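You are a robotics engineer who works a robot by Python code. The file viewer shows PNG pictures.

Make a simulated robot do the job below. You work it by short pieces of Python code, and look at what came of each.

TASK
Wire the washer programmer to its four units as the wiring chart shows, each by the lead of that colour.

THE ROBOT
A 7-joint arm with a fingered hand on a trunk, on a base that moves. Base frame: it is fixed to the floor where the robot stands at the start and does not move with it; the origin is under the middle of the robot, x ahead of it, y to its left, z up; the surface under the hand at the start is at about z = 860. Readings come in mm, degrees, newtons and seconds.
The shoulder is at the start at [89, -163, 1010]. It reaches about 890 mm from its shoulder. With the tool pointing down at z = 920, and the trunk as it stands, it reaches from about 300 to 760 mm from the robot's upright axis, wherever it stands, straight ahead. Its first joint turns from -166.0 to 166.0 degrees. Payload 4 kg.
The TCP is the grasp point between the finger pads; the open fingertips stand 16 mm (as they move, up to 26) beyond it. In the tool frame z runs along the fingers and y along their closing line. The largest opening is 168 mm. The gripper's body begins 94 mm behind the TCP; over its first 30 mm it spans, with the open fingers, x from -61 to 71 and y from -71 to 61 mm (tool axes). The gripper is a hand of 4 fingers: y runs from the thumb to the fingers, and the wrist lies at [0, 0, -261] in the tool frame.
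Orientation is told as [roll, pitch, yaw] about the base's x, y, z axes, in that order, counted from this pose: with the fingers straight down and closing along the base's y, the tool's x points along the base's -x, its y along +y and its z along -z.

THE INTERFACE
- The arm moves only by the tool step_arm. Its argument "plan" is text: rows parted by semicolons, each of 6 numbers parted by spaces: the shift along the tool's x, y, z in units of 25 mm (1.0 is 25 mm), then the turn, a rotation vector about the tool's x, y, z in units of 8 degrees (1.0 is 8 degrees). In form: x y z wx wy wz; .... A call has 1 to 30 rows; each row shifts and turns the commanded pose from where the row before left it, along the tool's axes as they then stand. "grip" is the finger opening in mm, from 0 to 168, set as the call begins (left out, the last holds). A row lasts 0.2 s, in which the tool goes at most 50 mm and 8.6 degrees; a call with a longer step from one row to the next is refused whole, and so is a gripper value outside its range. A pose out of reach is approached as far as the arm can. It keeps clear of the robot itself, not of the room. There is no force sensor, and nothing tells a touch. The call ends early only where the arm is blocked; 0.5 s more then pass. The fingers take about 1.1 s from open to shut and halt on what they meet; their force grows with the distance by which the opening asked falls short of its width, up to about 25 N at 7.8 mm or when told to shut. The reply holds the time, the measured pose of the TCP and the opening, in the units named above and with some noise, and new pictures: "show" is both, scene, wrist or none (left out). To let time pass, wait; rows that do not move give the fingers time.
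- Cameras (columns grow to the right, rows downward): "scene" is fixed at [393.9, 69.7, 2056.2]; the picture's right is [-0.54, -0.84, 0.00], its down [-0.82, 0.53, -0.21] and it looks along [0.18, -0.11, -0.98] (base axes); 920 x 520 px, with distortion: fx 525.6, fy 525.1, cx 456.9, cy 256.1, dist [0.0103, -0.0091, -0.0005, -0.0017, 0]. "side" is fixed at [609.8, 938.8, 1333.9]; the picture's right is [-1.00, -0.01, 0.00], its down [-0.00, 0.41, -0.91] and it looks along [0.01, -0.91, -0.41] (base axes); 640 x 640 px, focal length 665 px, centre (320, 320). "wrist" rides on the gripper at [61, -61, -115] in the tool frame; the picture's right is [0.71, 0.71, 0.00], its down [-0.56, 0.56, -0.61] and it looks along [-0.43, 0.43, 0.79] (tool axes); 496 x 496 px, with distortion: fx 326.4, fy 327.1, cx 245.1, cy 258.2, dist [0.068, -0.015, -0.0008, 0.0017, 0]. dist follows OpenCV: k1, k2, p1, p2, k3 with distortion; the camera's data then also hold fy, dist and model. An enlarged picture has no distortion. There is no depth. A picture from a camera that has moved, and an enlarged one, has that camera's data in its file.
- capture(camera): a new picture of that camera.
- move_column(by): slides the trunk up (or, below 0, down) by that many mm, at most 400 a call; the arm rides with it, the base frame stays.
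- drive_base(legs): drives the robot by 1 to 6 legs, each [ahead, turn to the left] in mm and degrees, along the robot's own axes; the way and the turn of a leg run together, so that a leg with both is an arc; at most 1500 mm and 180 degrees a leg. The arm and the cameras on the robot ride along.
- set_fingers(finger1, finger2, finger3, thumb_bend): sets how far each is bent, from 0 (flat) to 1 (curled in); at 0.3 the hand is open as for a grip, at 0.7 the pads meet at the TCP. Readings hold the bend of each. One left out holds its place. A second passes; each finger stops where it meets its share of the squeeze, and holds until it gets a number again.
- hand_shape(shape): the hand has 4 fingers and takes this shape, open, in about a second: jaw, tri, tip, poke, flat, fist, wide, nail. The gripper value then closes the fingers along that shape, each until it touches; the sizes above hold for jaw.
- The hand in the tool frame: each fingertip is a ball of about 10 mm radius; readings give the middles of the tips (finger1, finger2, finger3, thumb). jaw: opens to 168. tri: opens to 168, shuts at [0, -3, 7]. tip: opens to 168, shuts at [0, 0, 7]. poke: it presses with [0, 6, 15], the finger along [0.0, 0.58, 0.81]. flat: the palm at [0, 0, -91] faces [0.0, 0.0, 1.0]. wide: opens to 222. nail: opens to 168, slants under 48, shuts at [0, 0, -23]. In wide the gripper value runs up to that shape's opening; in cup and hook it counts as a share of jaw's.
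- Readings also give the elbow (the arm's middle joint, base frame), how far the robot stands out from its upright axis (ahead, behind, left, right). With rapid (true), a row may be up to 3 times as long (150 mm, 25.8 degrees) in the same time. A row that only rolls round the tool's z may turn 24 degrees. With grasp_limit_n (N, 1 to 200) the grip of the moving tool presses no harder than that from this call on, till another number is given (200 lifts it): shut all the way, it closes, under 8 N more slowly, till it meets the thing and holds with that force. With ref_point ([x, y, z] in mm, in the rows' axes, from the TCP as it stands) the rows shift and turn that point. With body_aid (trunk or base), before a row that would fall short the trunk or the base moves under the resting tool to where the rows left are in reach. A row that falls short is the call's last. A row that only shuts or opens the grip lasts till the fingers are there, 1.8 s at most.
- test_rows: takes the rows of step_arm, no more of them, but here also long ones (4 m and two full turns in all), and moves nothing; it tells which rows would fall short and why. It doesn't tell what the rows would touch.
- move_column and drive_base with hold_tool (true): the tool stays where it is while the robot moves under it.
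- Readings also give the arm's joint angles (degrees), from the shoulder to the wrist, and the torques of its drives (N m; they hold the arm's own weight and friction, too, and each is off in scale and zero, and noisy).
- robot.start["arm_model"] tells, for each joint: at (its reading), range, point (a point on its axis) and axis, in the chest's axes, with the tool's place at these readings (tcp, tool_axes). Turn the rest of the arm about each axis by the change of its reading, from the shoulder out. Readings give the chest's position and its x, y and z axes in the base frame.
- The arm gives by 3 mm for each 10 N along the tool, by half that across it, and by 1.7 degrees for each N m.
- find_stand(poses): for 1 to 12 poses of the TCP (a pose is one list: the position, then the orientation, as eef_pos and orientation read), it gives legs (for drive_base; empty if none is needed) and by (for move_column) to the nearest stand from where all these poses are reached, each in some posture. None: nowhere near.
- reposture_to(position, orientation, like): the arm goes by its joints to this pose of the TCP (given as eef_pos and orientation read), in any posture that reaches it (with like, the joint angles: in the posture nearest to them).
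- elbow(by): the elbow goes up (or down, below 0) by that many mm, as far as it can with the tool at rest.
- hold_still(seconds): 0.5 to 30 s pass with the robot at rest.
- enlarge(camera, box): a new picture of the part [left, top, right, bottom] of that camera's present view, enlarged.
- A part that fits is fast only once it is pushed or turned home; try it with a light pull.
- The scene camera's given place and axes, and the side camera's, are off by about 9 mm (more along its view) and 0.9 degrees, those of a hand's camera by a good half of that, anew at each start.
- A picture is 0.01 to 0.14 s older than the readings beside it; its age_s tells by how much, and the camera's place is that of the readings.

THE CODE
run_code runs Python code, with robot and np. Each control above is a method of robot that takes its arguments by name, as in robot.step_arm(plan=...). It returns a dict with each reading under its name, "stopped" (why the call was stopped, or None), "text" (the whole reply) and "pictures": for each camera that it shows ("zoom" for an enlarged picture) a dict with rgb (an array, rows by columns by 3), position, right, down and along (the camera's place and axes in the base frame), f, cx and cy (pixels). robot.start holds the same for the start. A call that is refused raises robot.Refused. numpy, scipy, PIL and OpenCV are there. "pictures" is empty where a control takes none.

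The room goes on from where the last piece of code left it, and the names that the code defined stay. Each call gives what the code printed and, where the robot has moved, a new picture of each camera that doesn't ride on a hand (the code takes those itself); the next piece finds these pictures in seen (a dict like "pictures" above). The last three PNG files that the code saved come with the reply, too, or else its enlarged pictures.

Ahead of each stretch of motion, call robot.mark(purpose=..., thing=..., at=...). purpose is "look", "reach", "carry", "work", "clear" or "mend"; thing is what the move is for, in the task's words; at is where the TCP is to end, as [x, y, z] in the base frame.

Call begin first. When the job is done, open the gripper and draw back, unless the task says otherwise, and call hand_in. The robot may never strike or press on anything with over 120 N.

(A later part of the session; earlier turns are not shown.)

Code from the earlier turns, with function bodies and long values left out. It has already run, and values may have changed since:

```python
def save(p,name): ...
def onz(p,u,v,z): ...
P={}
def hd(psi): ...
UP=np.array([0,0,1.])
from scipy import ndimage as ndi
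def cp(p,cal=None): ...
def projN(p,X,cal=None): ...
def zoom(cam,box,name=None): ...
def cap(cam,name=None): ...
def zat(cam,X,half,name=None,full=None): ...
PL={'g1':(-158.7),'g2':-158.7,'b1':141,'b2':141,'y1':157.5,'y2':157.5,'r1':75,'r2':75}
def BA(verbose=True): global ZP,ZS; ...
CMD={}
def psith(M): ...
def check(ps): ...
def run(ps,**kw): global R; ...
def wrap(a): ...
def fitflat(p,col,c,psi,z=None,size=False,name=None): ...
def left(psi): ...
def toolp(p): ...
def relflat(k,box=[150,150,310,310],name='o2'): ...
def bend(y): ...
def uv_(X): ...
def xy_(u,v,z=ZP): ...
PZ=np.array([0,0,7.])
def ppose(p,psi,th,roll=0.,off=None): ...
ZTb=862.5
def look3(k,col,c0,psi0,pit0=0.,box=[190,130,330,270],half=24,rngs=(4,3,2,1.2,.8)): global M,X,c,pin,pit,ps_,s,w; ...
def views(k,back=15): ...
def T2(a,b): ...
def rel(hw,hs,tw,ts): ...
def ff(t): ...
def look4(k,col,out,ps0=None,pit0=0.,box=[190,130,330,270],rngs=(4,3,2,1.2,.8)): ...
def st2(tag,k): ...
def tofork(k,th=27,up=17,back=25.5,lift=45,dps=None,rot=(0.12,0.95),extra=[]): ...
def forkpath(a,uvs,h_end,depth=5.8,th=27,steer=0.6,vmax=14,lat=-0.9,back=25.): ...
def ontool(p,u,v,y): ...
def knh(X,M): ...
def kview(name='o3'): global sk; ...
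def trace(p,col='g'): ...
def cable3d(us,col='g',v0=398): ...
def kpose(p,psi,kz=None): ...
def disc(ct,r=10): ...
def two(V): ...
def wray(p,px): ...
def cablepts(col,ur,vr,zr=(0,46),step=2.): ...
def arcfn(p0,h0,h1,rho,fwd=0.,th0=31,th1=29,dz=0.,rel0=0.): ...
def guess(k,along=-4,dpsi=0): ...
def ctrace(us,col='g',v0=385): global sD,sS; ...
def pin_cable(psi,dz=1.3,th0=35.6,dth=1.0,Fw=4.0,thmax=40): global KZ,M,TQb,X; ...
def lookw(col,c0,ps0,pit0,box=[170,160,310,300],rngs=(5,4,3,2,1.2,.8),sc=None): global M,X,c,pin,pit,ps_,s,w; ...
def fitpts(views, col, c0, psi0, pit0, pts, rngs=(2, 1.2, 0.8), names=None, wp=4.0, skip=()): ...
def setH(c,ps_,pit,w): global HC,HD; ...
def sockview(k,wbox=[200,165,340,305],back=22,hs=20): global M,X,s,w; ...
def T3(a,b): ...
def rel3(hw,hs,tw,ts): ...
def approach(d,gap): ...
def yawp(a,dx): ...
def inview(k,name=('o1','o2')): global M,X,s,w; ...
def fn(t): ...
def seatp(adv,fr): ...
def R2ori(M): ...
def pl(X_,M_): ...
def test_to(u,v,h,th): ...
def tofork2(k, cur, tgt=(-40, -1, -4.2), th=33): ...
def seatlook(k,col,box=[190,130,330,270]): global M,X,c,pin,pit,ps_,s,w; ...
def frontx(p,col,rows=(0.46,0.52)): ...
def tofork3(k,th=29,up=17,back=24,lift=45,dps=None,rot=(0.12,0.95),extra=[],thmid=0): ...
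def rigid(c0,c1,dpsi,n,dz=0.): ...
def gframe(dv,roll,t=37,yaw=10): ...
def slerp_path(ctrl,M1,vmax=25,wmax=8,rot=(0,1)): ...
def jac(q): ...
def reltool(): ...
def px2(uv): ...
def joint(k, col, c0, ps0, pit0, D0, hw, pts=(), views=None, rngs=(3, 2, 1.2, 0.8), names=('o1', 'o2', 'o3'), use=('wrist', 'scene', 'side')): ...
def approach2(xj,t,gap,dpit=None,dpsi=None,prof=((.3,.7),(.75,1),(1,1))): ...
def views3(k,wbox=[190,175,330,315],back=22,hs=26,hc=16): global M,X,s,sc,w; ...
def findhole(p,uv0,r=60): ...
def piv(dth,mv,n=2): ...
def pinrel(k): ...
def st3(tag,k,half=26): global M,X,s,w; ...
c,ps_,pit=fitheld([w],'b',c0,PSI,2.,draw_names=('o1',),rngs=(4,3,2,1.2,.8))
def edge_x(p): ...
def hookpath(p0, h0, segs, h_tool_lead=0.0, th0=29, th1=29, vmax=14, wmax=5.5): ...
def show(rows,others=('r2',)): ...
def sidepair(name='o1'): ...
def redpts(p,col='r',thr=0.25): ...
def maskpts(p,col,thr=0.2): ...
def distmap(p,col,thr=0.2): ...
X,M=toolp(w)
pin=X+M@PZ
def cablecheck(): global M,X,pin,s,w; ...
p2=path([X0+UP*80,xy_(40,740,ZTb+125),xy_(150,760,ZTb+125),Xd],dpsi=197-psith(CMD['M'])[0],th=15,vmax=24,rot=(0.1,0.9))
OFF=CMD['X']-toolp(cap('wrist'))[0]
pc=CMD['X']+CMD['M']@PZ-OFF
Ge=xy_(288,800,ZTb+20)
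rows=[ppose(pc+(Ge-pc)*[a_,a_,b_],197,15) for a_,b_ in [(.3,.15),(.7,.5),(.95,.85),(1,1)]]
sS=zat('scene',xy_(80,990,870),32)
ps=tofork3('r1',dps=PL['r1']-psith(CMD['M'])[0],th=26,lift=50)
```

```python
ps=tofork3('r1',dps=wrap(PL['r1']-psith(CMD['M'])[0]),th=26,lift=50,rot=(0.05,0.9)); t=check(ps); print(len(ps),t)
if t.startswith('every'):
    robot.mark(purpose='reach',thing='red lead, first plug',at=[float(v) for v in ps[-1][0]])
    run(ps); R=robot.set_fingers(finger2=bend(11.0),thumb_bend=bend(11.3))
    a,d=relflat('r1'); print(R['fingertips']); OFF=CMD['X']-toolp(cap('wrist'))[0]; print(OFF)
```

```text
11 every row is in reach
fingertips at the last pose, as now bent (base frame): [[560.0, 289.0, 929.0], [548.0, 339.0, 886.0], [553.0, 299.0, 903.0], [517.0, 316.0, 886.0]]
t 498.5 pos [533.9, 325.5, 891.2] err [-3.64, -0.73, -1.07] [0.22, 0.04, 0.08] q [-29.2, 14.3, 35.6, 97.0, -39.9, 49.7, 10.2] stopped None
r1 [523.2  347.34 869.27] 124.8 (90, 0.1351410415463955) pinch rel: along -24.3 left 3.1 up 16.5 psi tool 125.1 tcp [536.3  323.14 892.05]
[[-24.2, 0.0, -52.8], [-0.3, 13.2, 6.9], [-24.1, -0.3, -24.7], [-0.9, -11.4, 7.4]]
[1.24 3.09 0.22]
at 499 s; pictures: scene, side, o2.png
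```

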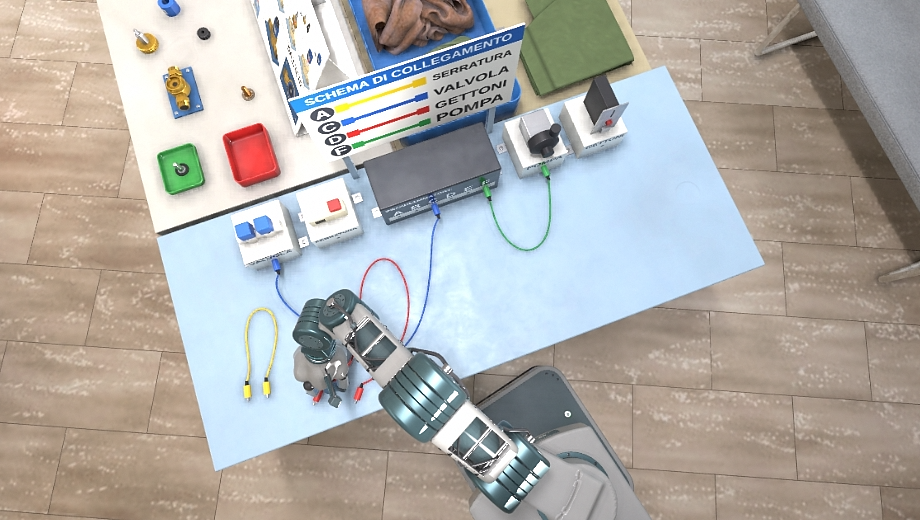

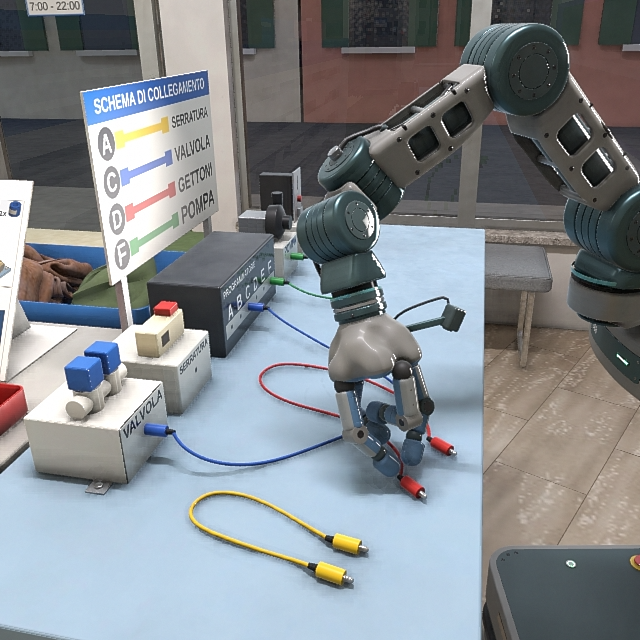

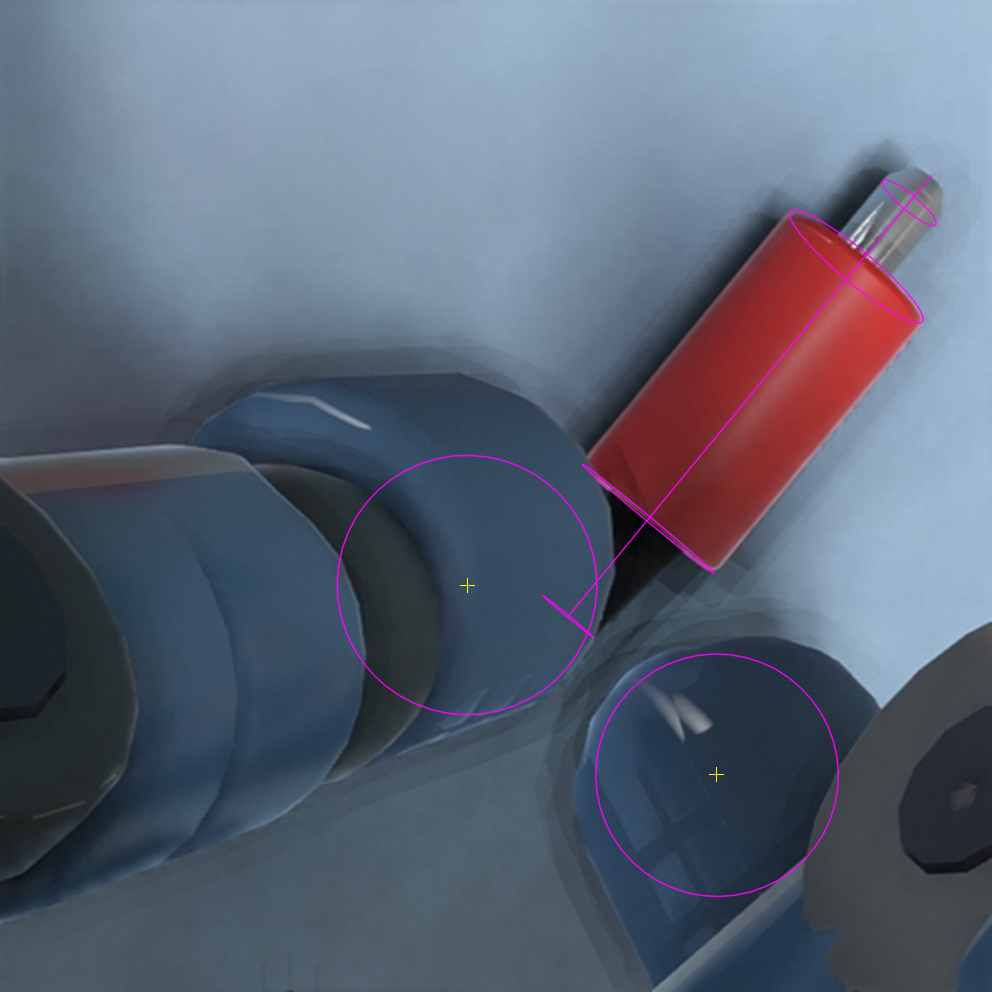

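```python
p0=a[0]-hd(a[1])*22.0+left(a[1])*0.0; p0[2]=ZP+5.6; print(uv_(p0))
segs=[(4,0),(44,167.55-a[1]),(20,0)]
rows=[ppose(p0+UP*5,a[1],26),ppose(p0,a[1],26)]+hookpath(p0,a[1],segs,h_tool_lead=8,th0=26,th1=24); show(rows[::2]+rows[-1:]); t=check(rows); print(t[:100])
if t.startswith('every'):
    robot.mark(purpose='work',thing='slide red plug to the table edge',at=[float(v) for v in rows[-1][0]])
    run(rows); guess('r1',along=-17.5); a,d=relflat('r1',box=[150,110,350,310]); print(uv_(a[0]),R['fingertips'][1::2],CMD['X']-toolp(cap('wrist'))[0]); zat('side',a[0],40,'o1')
```

```text
[  91.55 1035.  ]
[  91.6 1035. ] 124.8 kn [159. 972.] 25.0 [('r2', 70)]
[  89.8 1036.6] 127.5 kn [160. 977.] 20.1 [('r2', 71)]
[  83.3 1042.1] 138.2 kn [164. 997.] 20.5 [('r2', 71)]
[  74.9 1047.2] 148.8 kn [ 162. 1018.] 21.0 [('r2', 71)]
[  64.7 1051.1] 159.5 kn [ 156. 1038.] 21.5 [('r2', 69)]
[  48.9 1053.4] 167.6 kn [ 141. 1053.] 22.3 [('r2', 66)]
[  28.6 1053.4] 167.6 kn [ 120. 1053.] 23.2 [('r2', 63)]
[  28.6 1053.4] 167.6 kn [ 120. 1053.] 23.2 [('r2', 63)]
every row is in reach
fingertips at the last pose, as now bent (base frame): [[522.0, 353.0, 920.0],
t 502.4 pos [480.6, 361.4, 879.8] err [-1.66, -1.88, -1.69] [0.18, -0.04, 0.37] q [-29.7, 0.8, 43.8, 83.7, -40.8, 65.4, -13.4] stopped None
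r1 [462.45 367.29 869.27] 156.0 (74, 0.1292685164680879) pinch rel: along -16.2 left -3.3 up 5.5 psi tool 167.7 tcp [481.38 363.08 881.19]
[  11.77 1056.31] [[0.9, 11.7, 7.0], [-0.9, -11.4, 7.4]] [0.88 0.2  0.3 ]
at 502 s; pictures: scene, side, o2.png, o1.png
```

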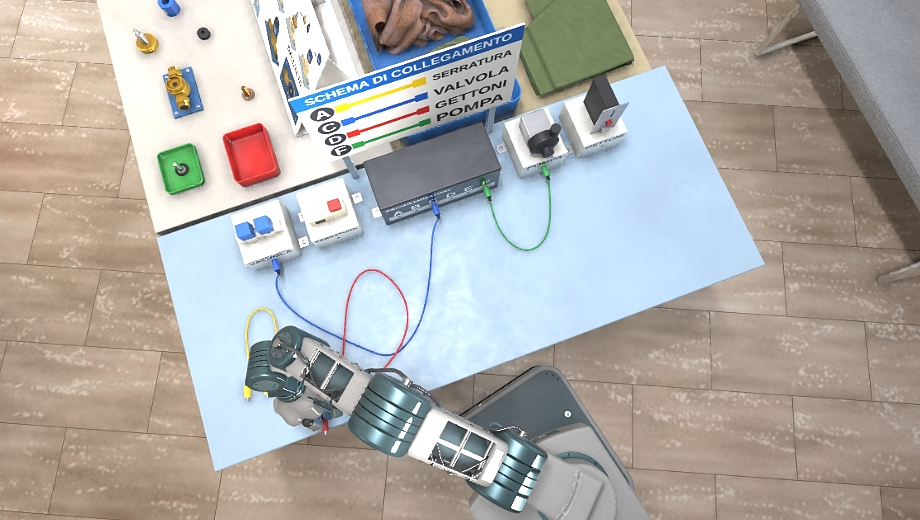

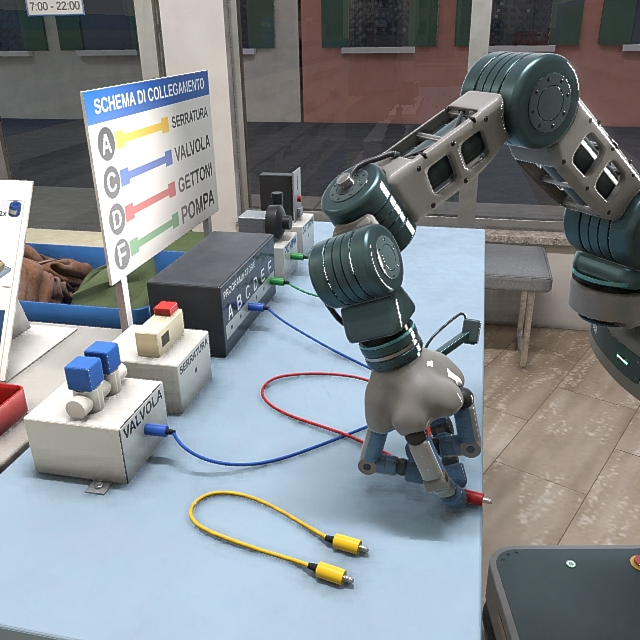

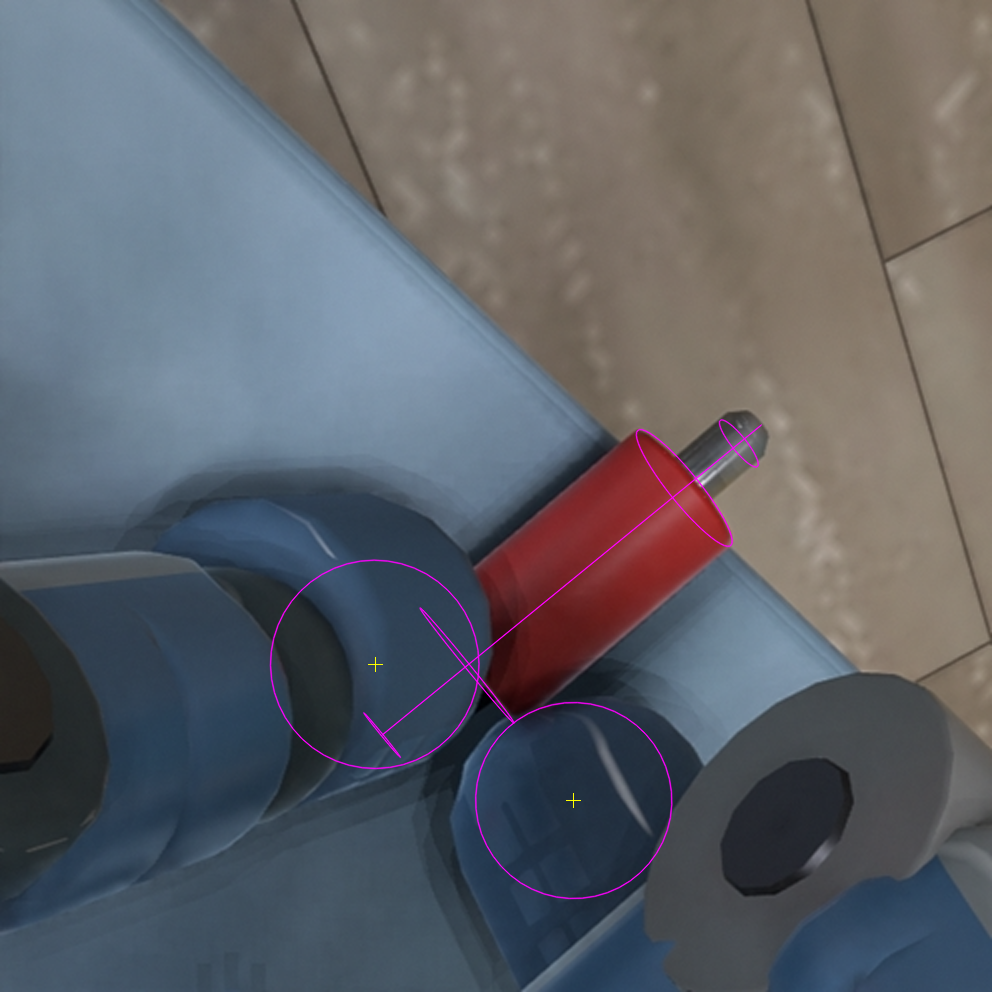

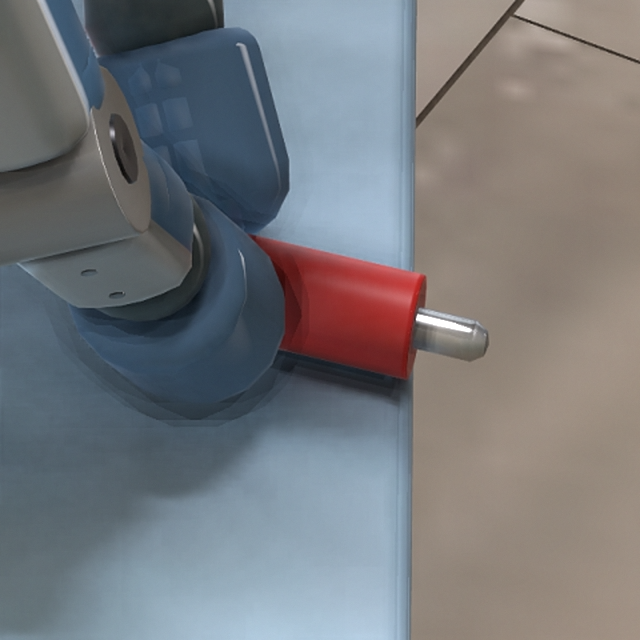

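```python
def edge_in_wrist(wq,vs):
    out=[]
    im=ndi.gaussian_filter(wq['rgb'].astype(float),(1,1,0)); sig=(im[...,2]-im[...,0])/(im.sum(2)+10)
    for v in vs:
        us=np.arange(-8,8,.05); val=ndi.map_coordinates(sig,projN(wq,np.array([xy_(u,v,ZTb) for u in us]))[:,::-1].T,order=1)
        mid=(val[:20].mean()+val[-20:].mean())/2; i=np.argmax(val>mid); out.append(round(us[i],2))
    return out
wq=zoom('wrist',[150,110,350,310]); print(edge_in_wrist(wq,[1015,1025,1035,1042,1066]))
look3('r1','r',a[0],a[1],0.,box=[190,130,350,290])
```

```text
[np.float64(-0.75), np.float64(-0.7), np.float64(-0.75), np.float64(-0.65), np.float64(-8.0)]
edges [('wrist', 'body', 89), ('wrist', 'boot', 2), ('side', 'body', 68), ('side', 'boot', 1)] med res 0.11 rp 6.66
c [462.55 366.47 871.02] uv [  12.05 1055.53] psi 156.6 pit 0.2 pinch along -15.8 left -3.9 up 3.8 pinch uv [  28.31 1056.31] z 12.3 [0.9, 11.7, 7.0] [-0.9, -11.4, 7.4]
at 502 s; pictures: o1.png, o2.png
```

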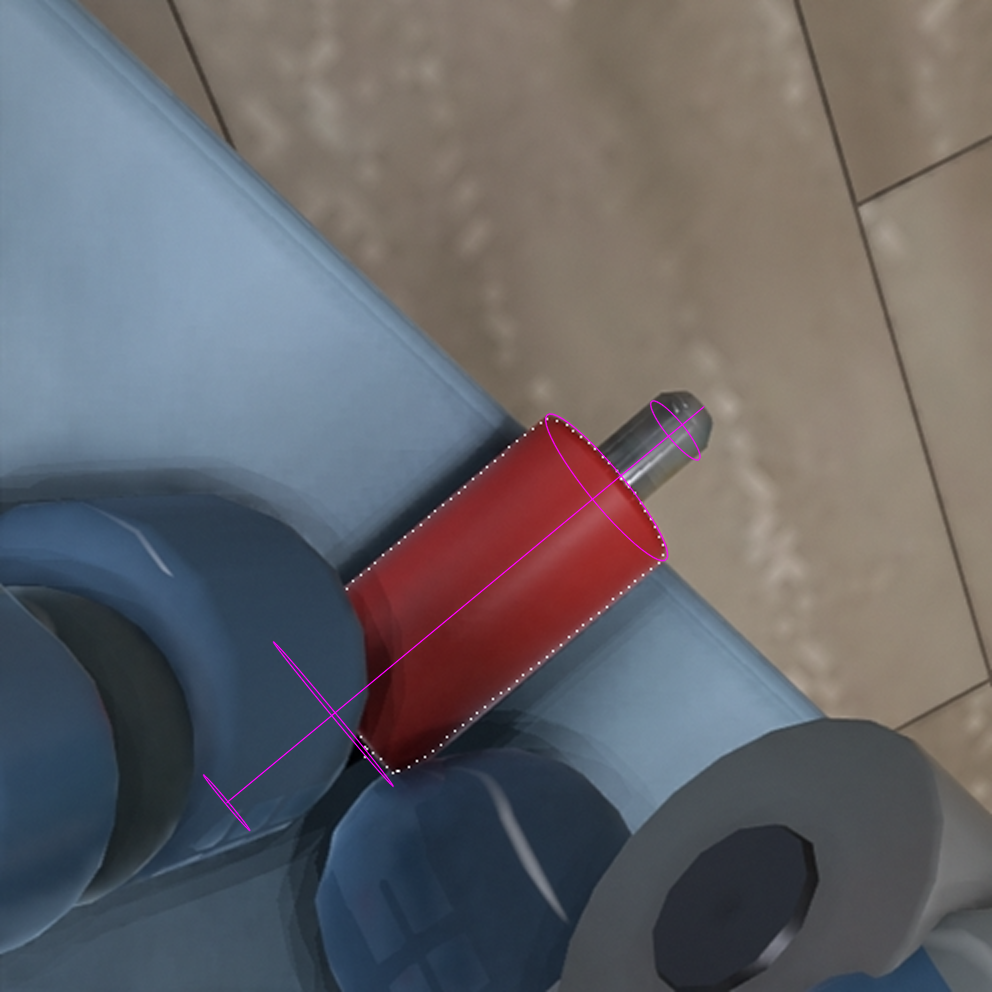

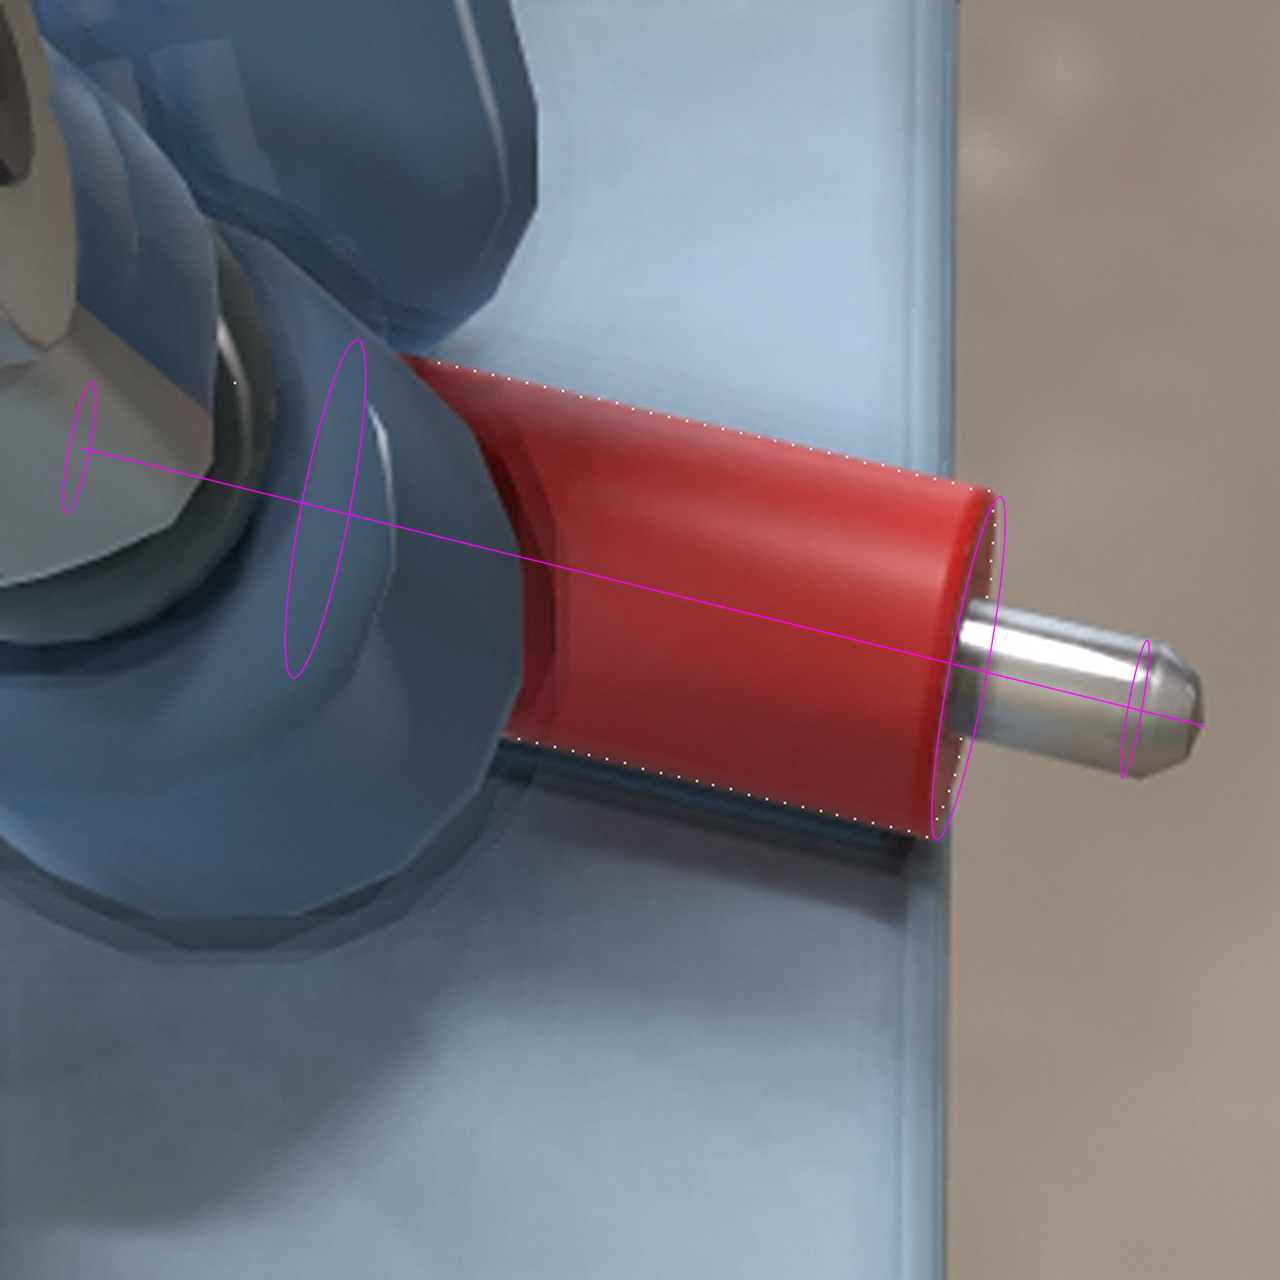

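```python
OFF=CMD['X']-X; u0,v0=uv_(pin); zc=pin[2]
rows=[ppose(xy_(u0-21*t_,v0+2.0*min(1,t_*1.5),zc),167.7+5*min(1,t_*1.5),24) for t_ in (.15,.4,.65,.88,1)]
run(rows); look3('r1','r',xy_(-9,1057,ZP),163,0.,box=[190,130,350,290])
```

```text
t 503.9 pos [458.5, 369.3, 882.3] err [-3.73, -0.74, 0.81] [0.3, 0.16, 0.08] q [-30.2, -1.8, 42.2, 86.3, -38.9, 65.5, -17.1] stopped None
edges [('wrist', 'body', 88), ('wrist', 'boot', 1), ('side', 'body', 63), ('side', 'boot', 8)] med res 0.121 rp 6.59
c [440.54 371.59 870.81] uv [ -10.55 1055.78] psi 163.9 pit -1.1 pinch along -16.3 left -3.8 up 4.2 pinch uv [   5.88 1058.59] z 12.8 [-0.3, 10.2, 7.0] [-0.9, -11.4, 7.4]
at 504 s; pictures: scene, side, o1.png, o2.png
```

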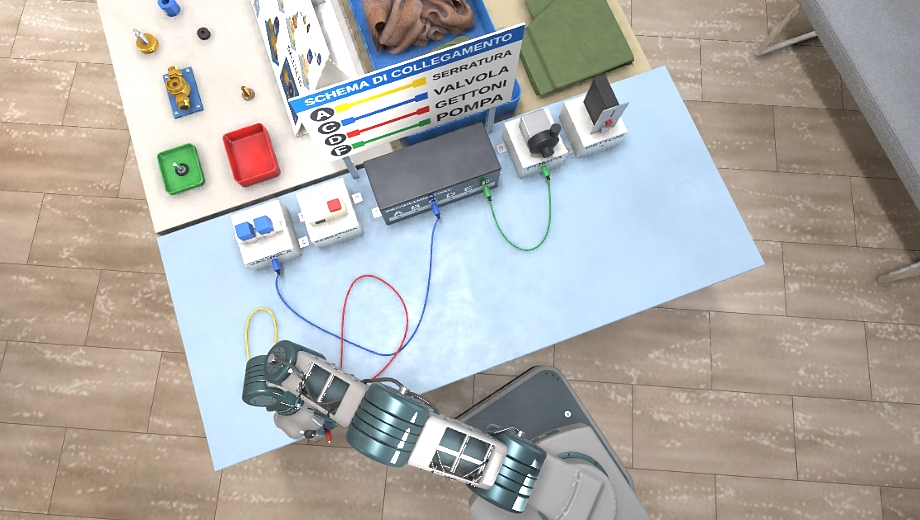

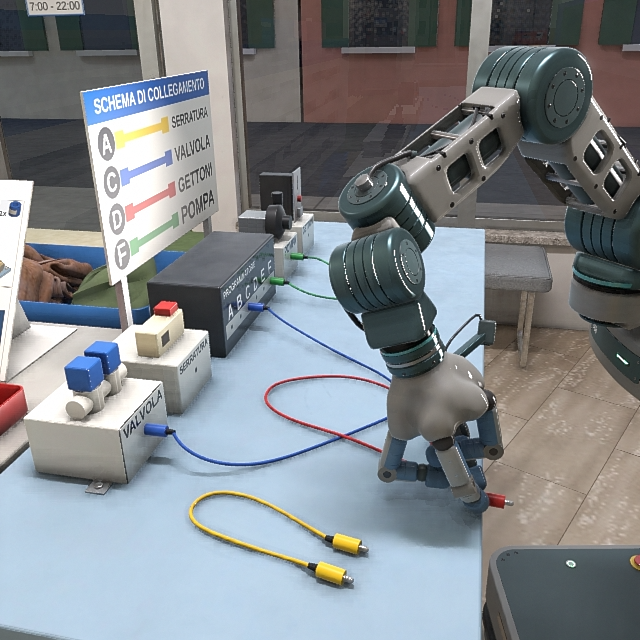

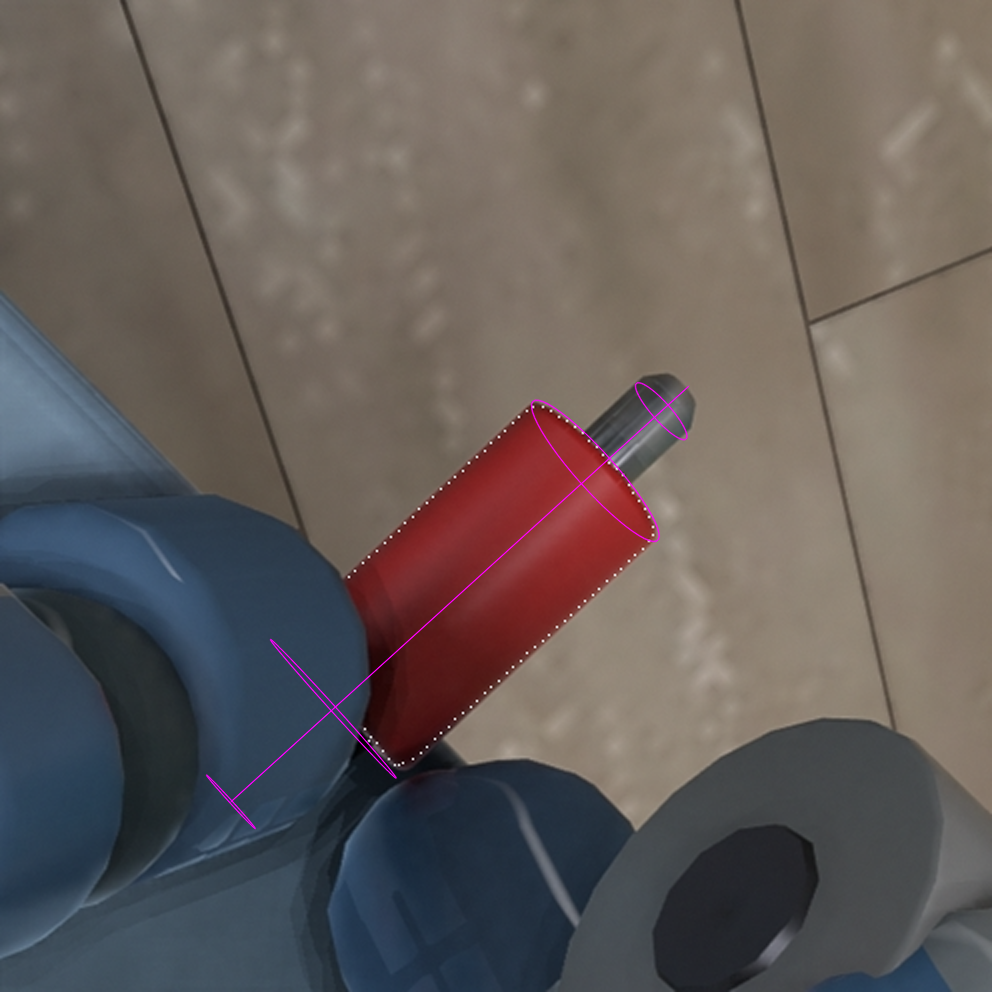

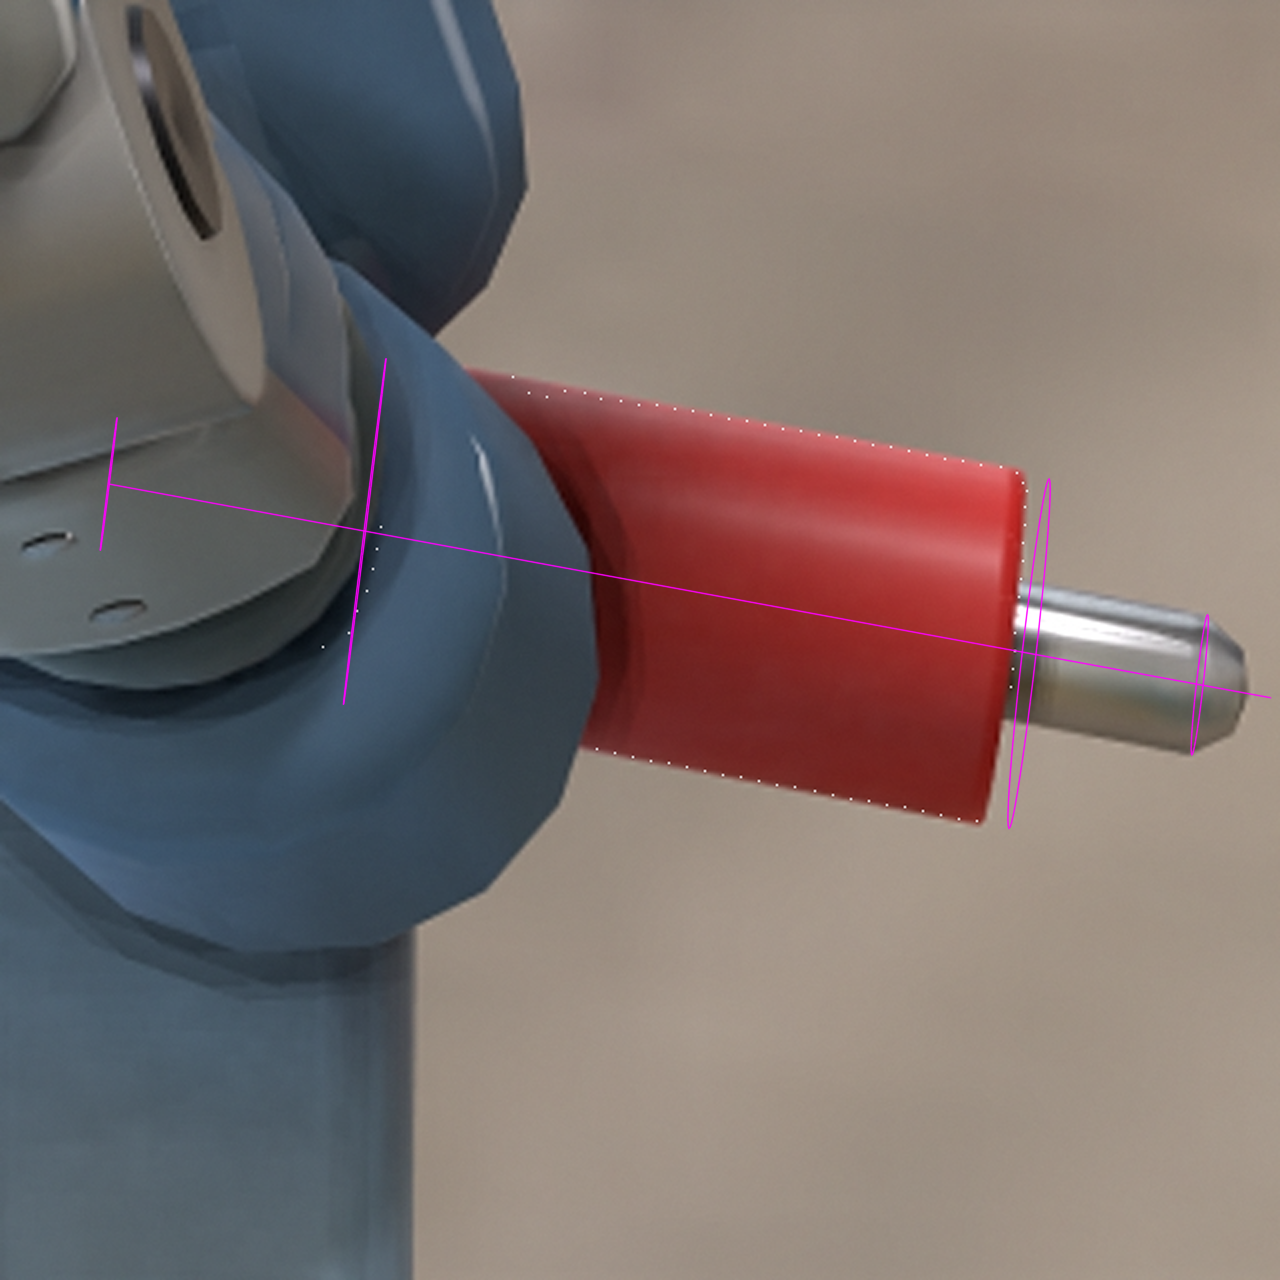

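```python
robot.mark(purpose='reach',thing='red plug at the table edge',at=[float(v) for v in c+UP*5])
R=robot.set_fingers(finger2=bend(20),thumb_bend=bend(20))
look3('r1','r',c-UP*2,ps_,-8.,box=[180,130,350,300],rngs=(5,4,3,2,1.2,.8))
```

```text
edges [('wrist', 'body', 92), ('wrist', 'boot', 23), ('side', 'body', 51), ('side', 'boot', 0)] med res 0.062 rp 6.55
c [442.63 371.58 869.91] uv [  -8.5  1056.23] psi 151.9 pit -10.0 pinch along -13.9 left -6.2 up 2.9 pinch uv [   5.88 1058.61] z 12.7 [0.0, 19.4, 7.5] [-0.4, -19.7, 7.0]
at 505 s; pictures: scene, side, o1.png, o2.png
```

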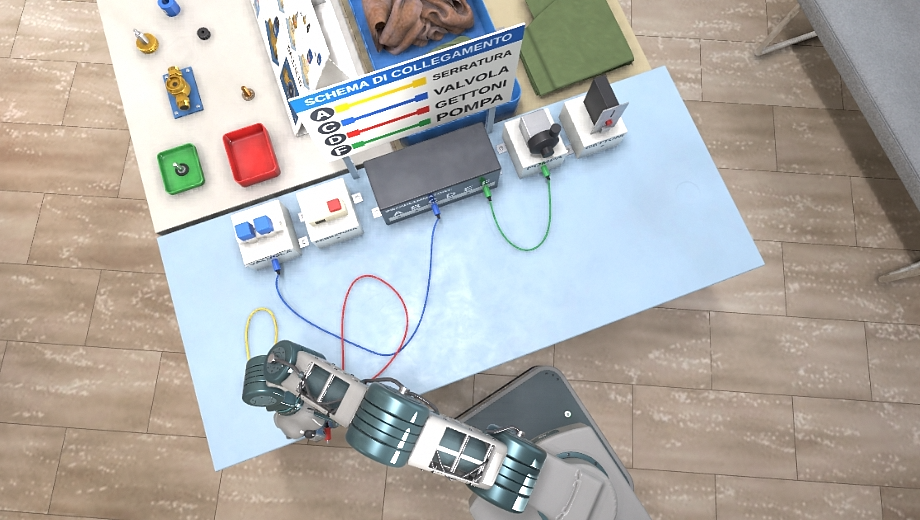

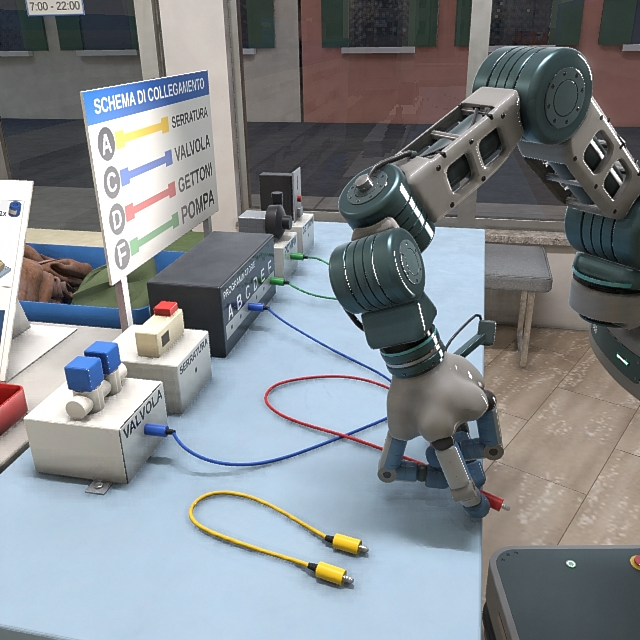

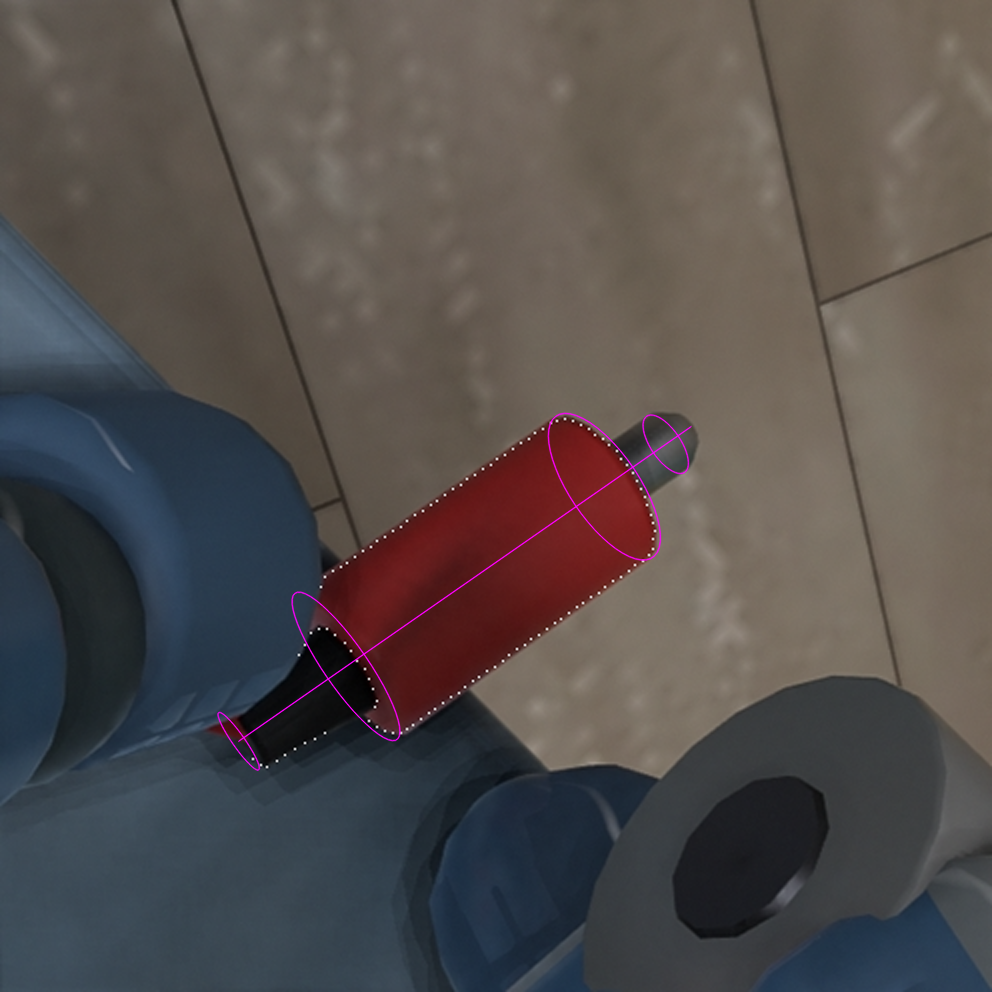

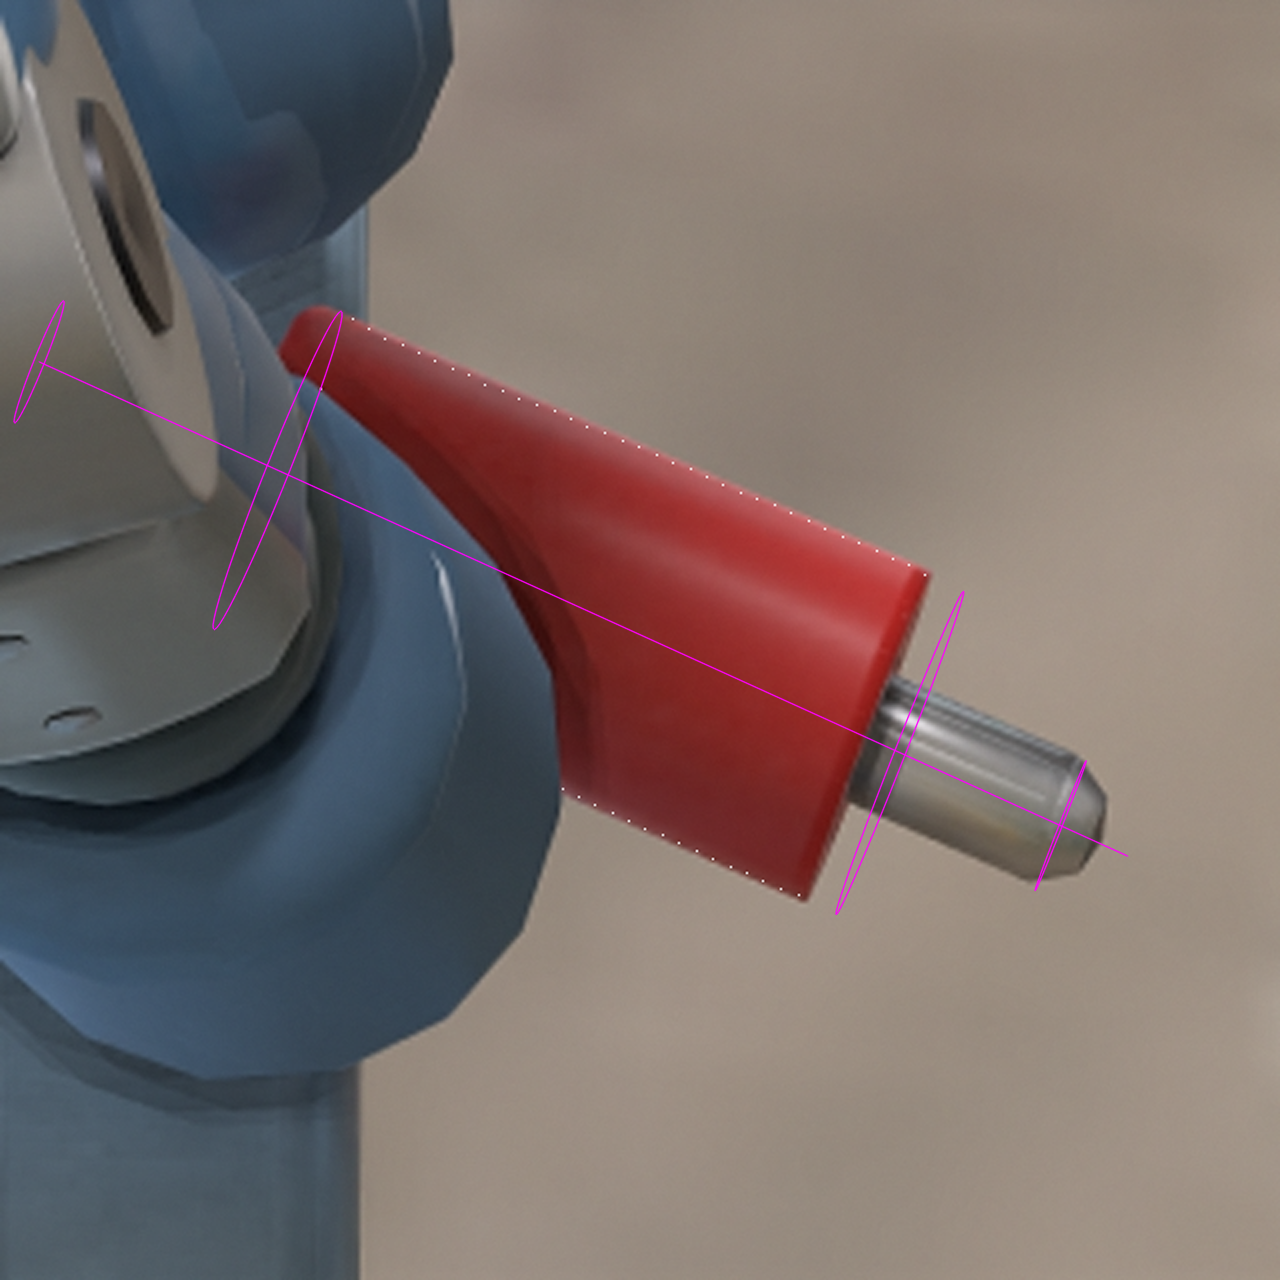

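```python
OFF=CMD['X']-X; u0,v0=uv_(pin); zc=pin[2]
rows=[ppose(xy_(u0-du,v0-dv_,zc+dz),h_,24) for du,dv_,dz,h_ in [(0.3,.6,4.5,171.5),(7,2.2,7,169),(14.5,2.6,5.5,167),(17,2.6,3.0,166)]]
run(rows); look3('r1','r',c,ps_,pit,box=[180,150,350,320],rngs=(5,4,3,2,1.2,.8))
```

```text
t 506.4 pos [440.9, 370.0, 883.8] err [-4.1, -0.88, -0.69] [0.18, -0.04, 0.22] q [-33.1, 1.6, 37.4, 94.7, -36.2, 60.3, -15.0] stopped None
edges [('wrist', 'body', 110), ('wrist', 'boot', 30), ('side', 'body', 0), ('side', 'boot', 0)] med res 0.052 rp 6.57
c [442.56 371.44 868.99] uv [  -8.55 1056.07] psi 153.8 pit -6.6 pinch along 0.6 left 1.2 up 10.8 pinch uv [ -10.61 1055.34] z 17.1 [0.0, 19.4, 7.5] [-0.4, -19.7, 7.0]
at 506 s; pictures: scene, side, o1.png, o2.png
```

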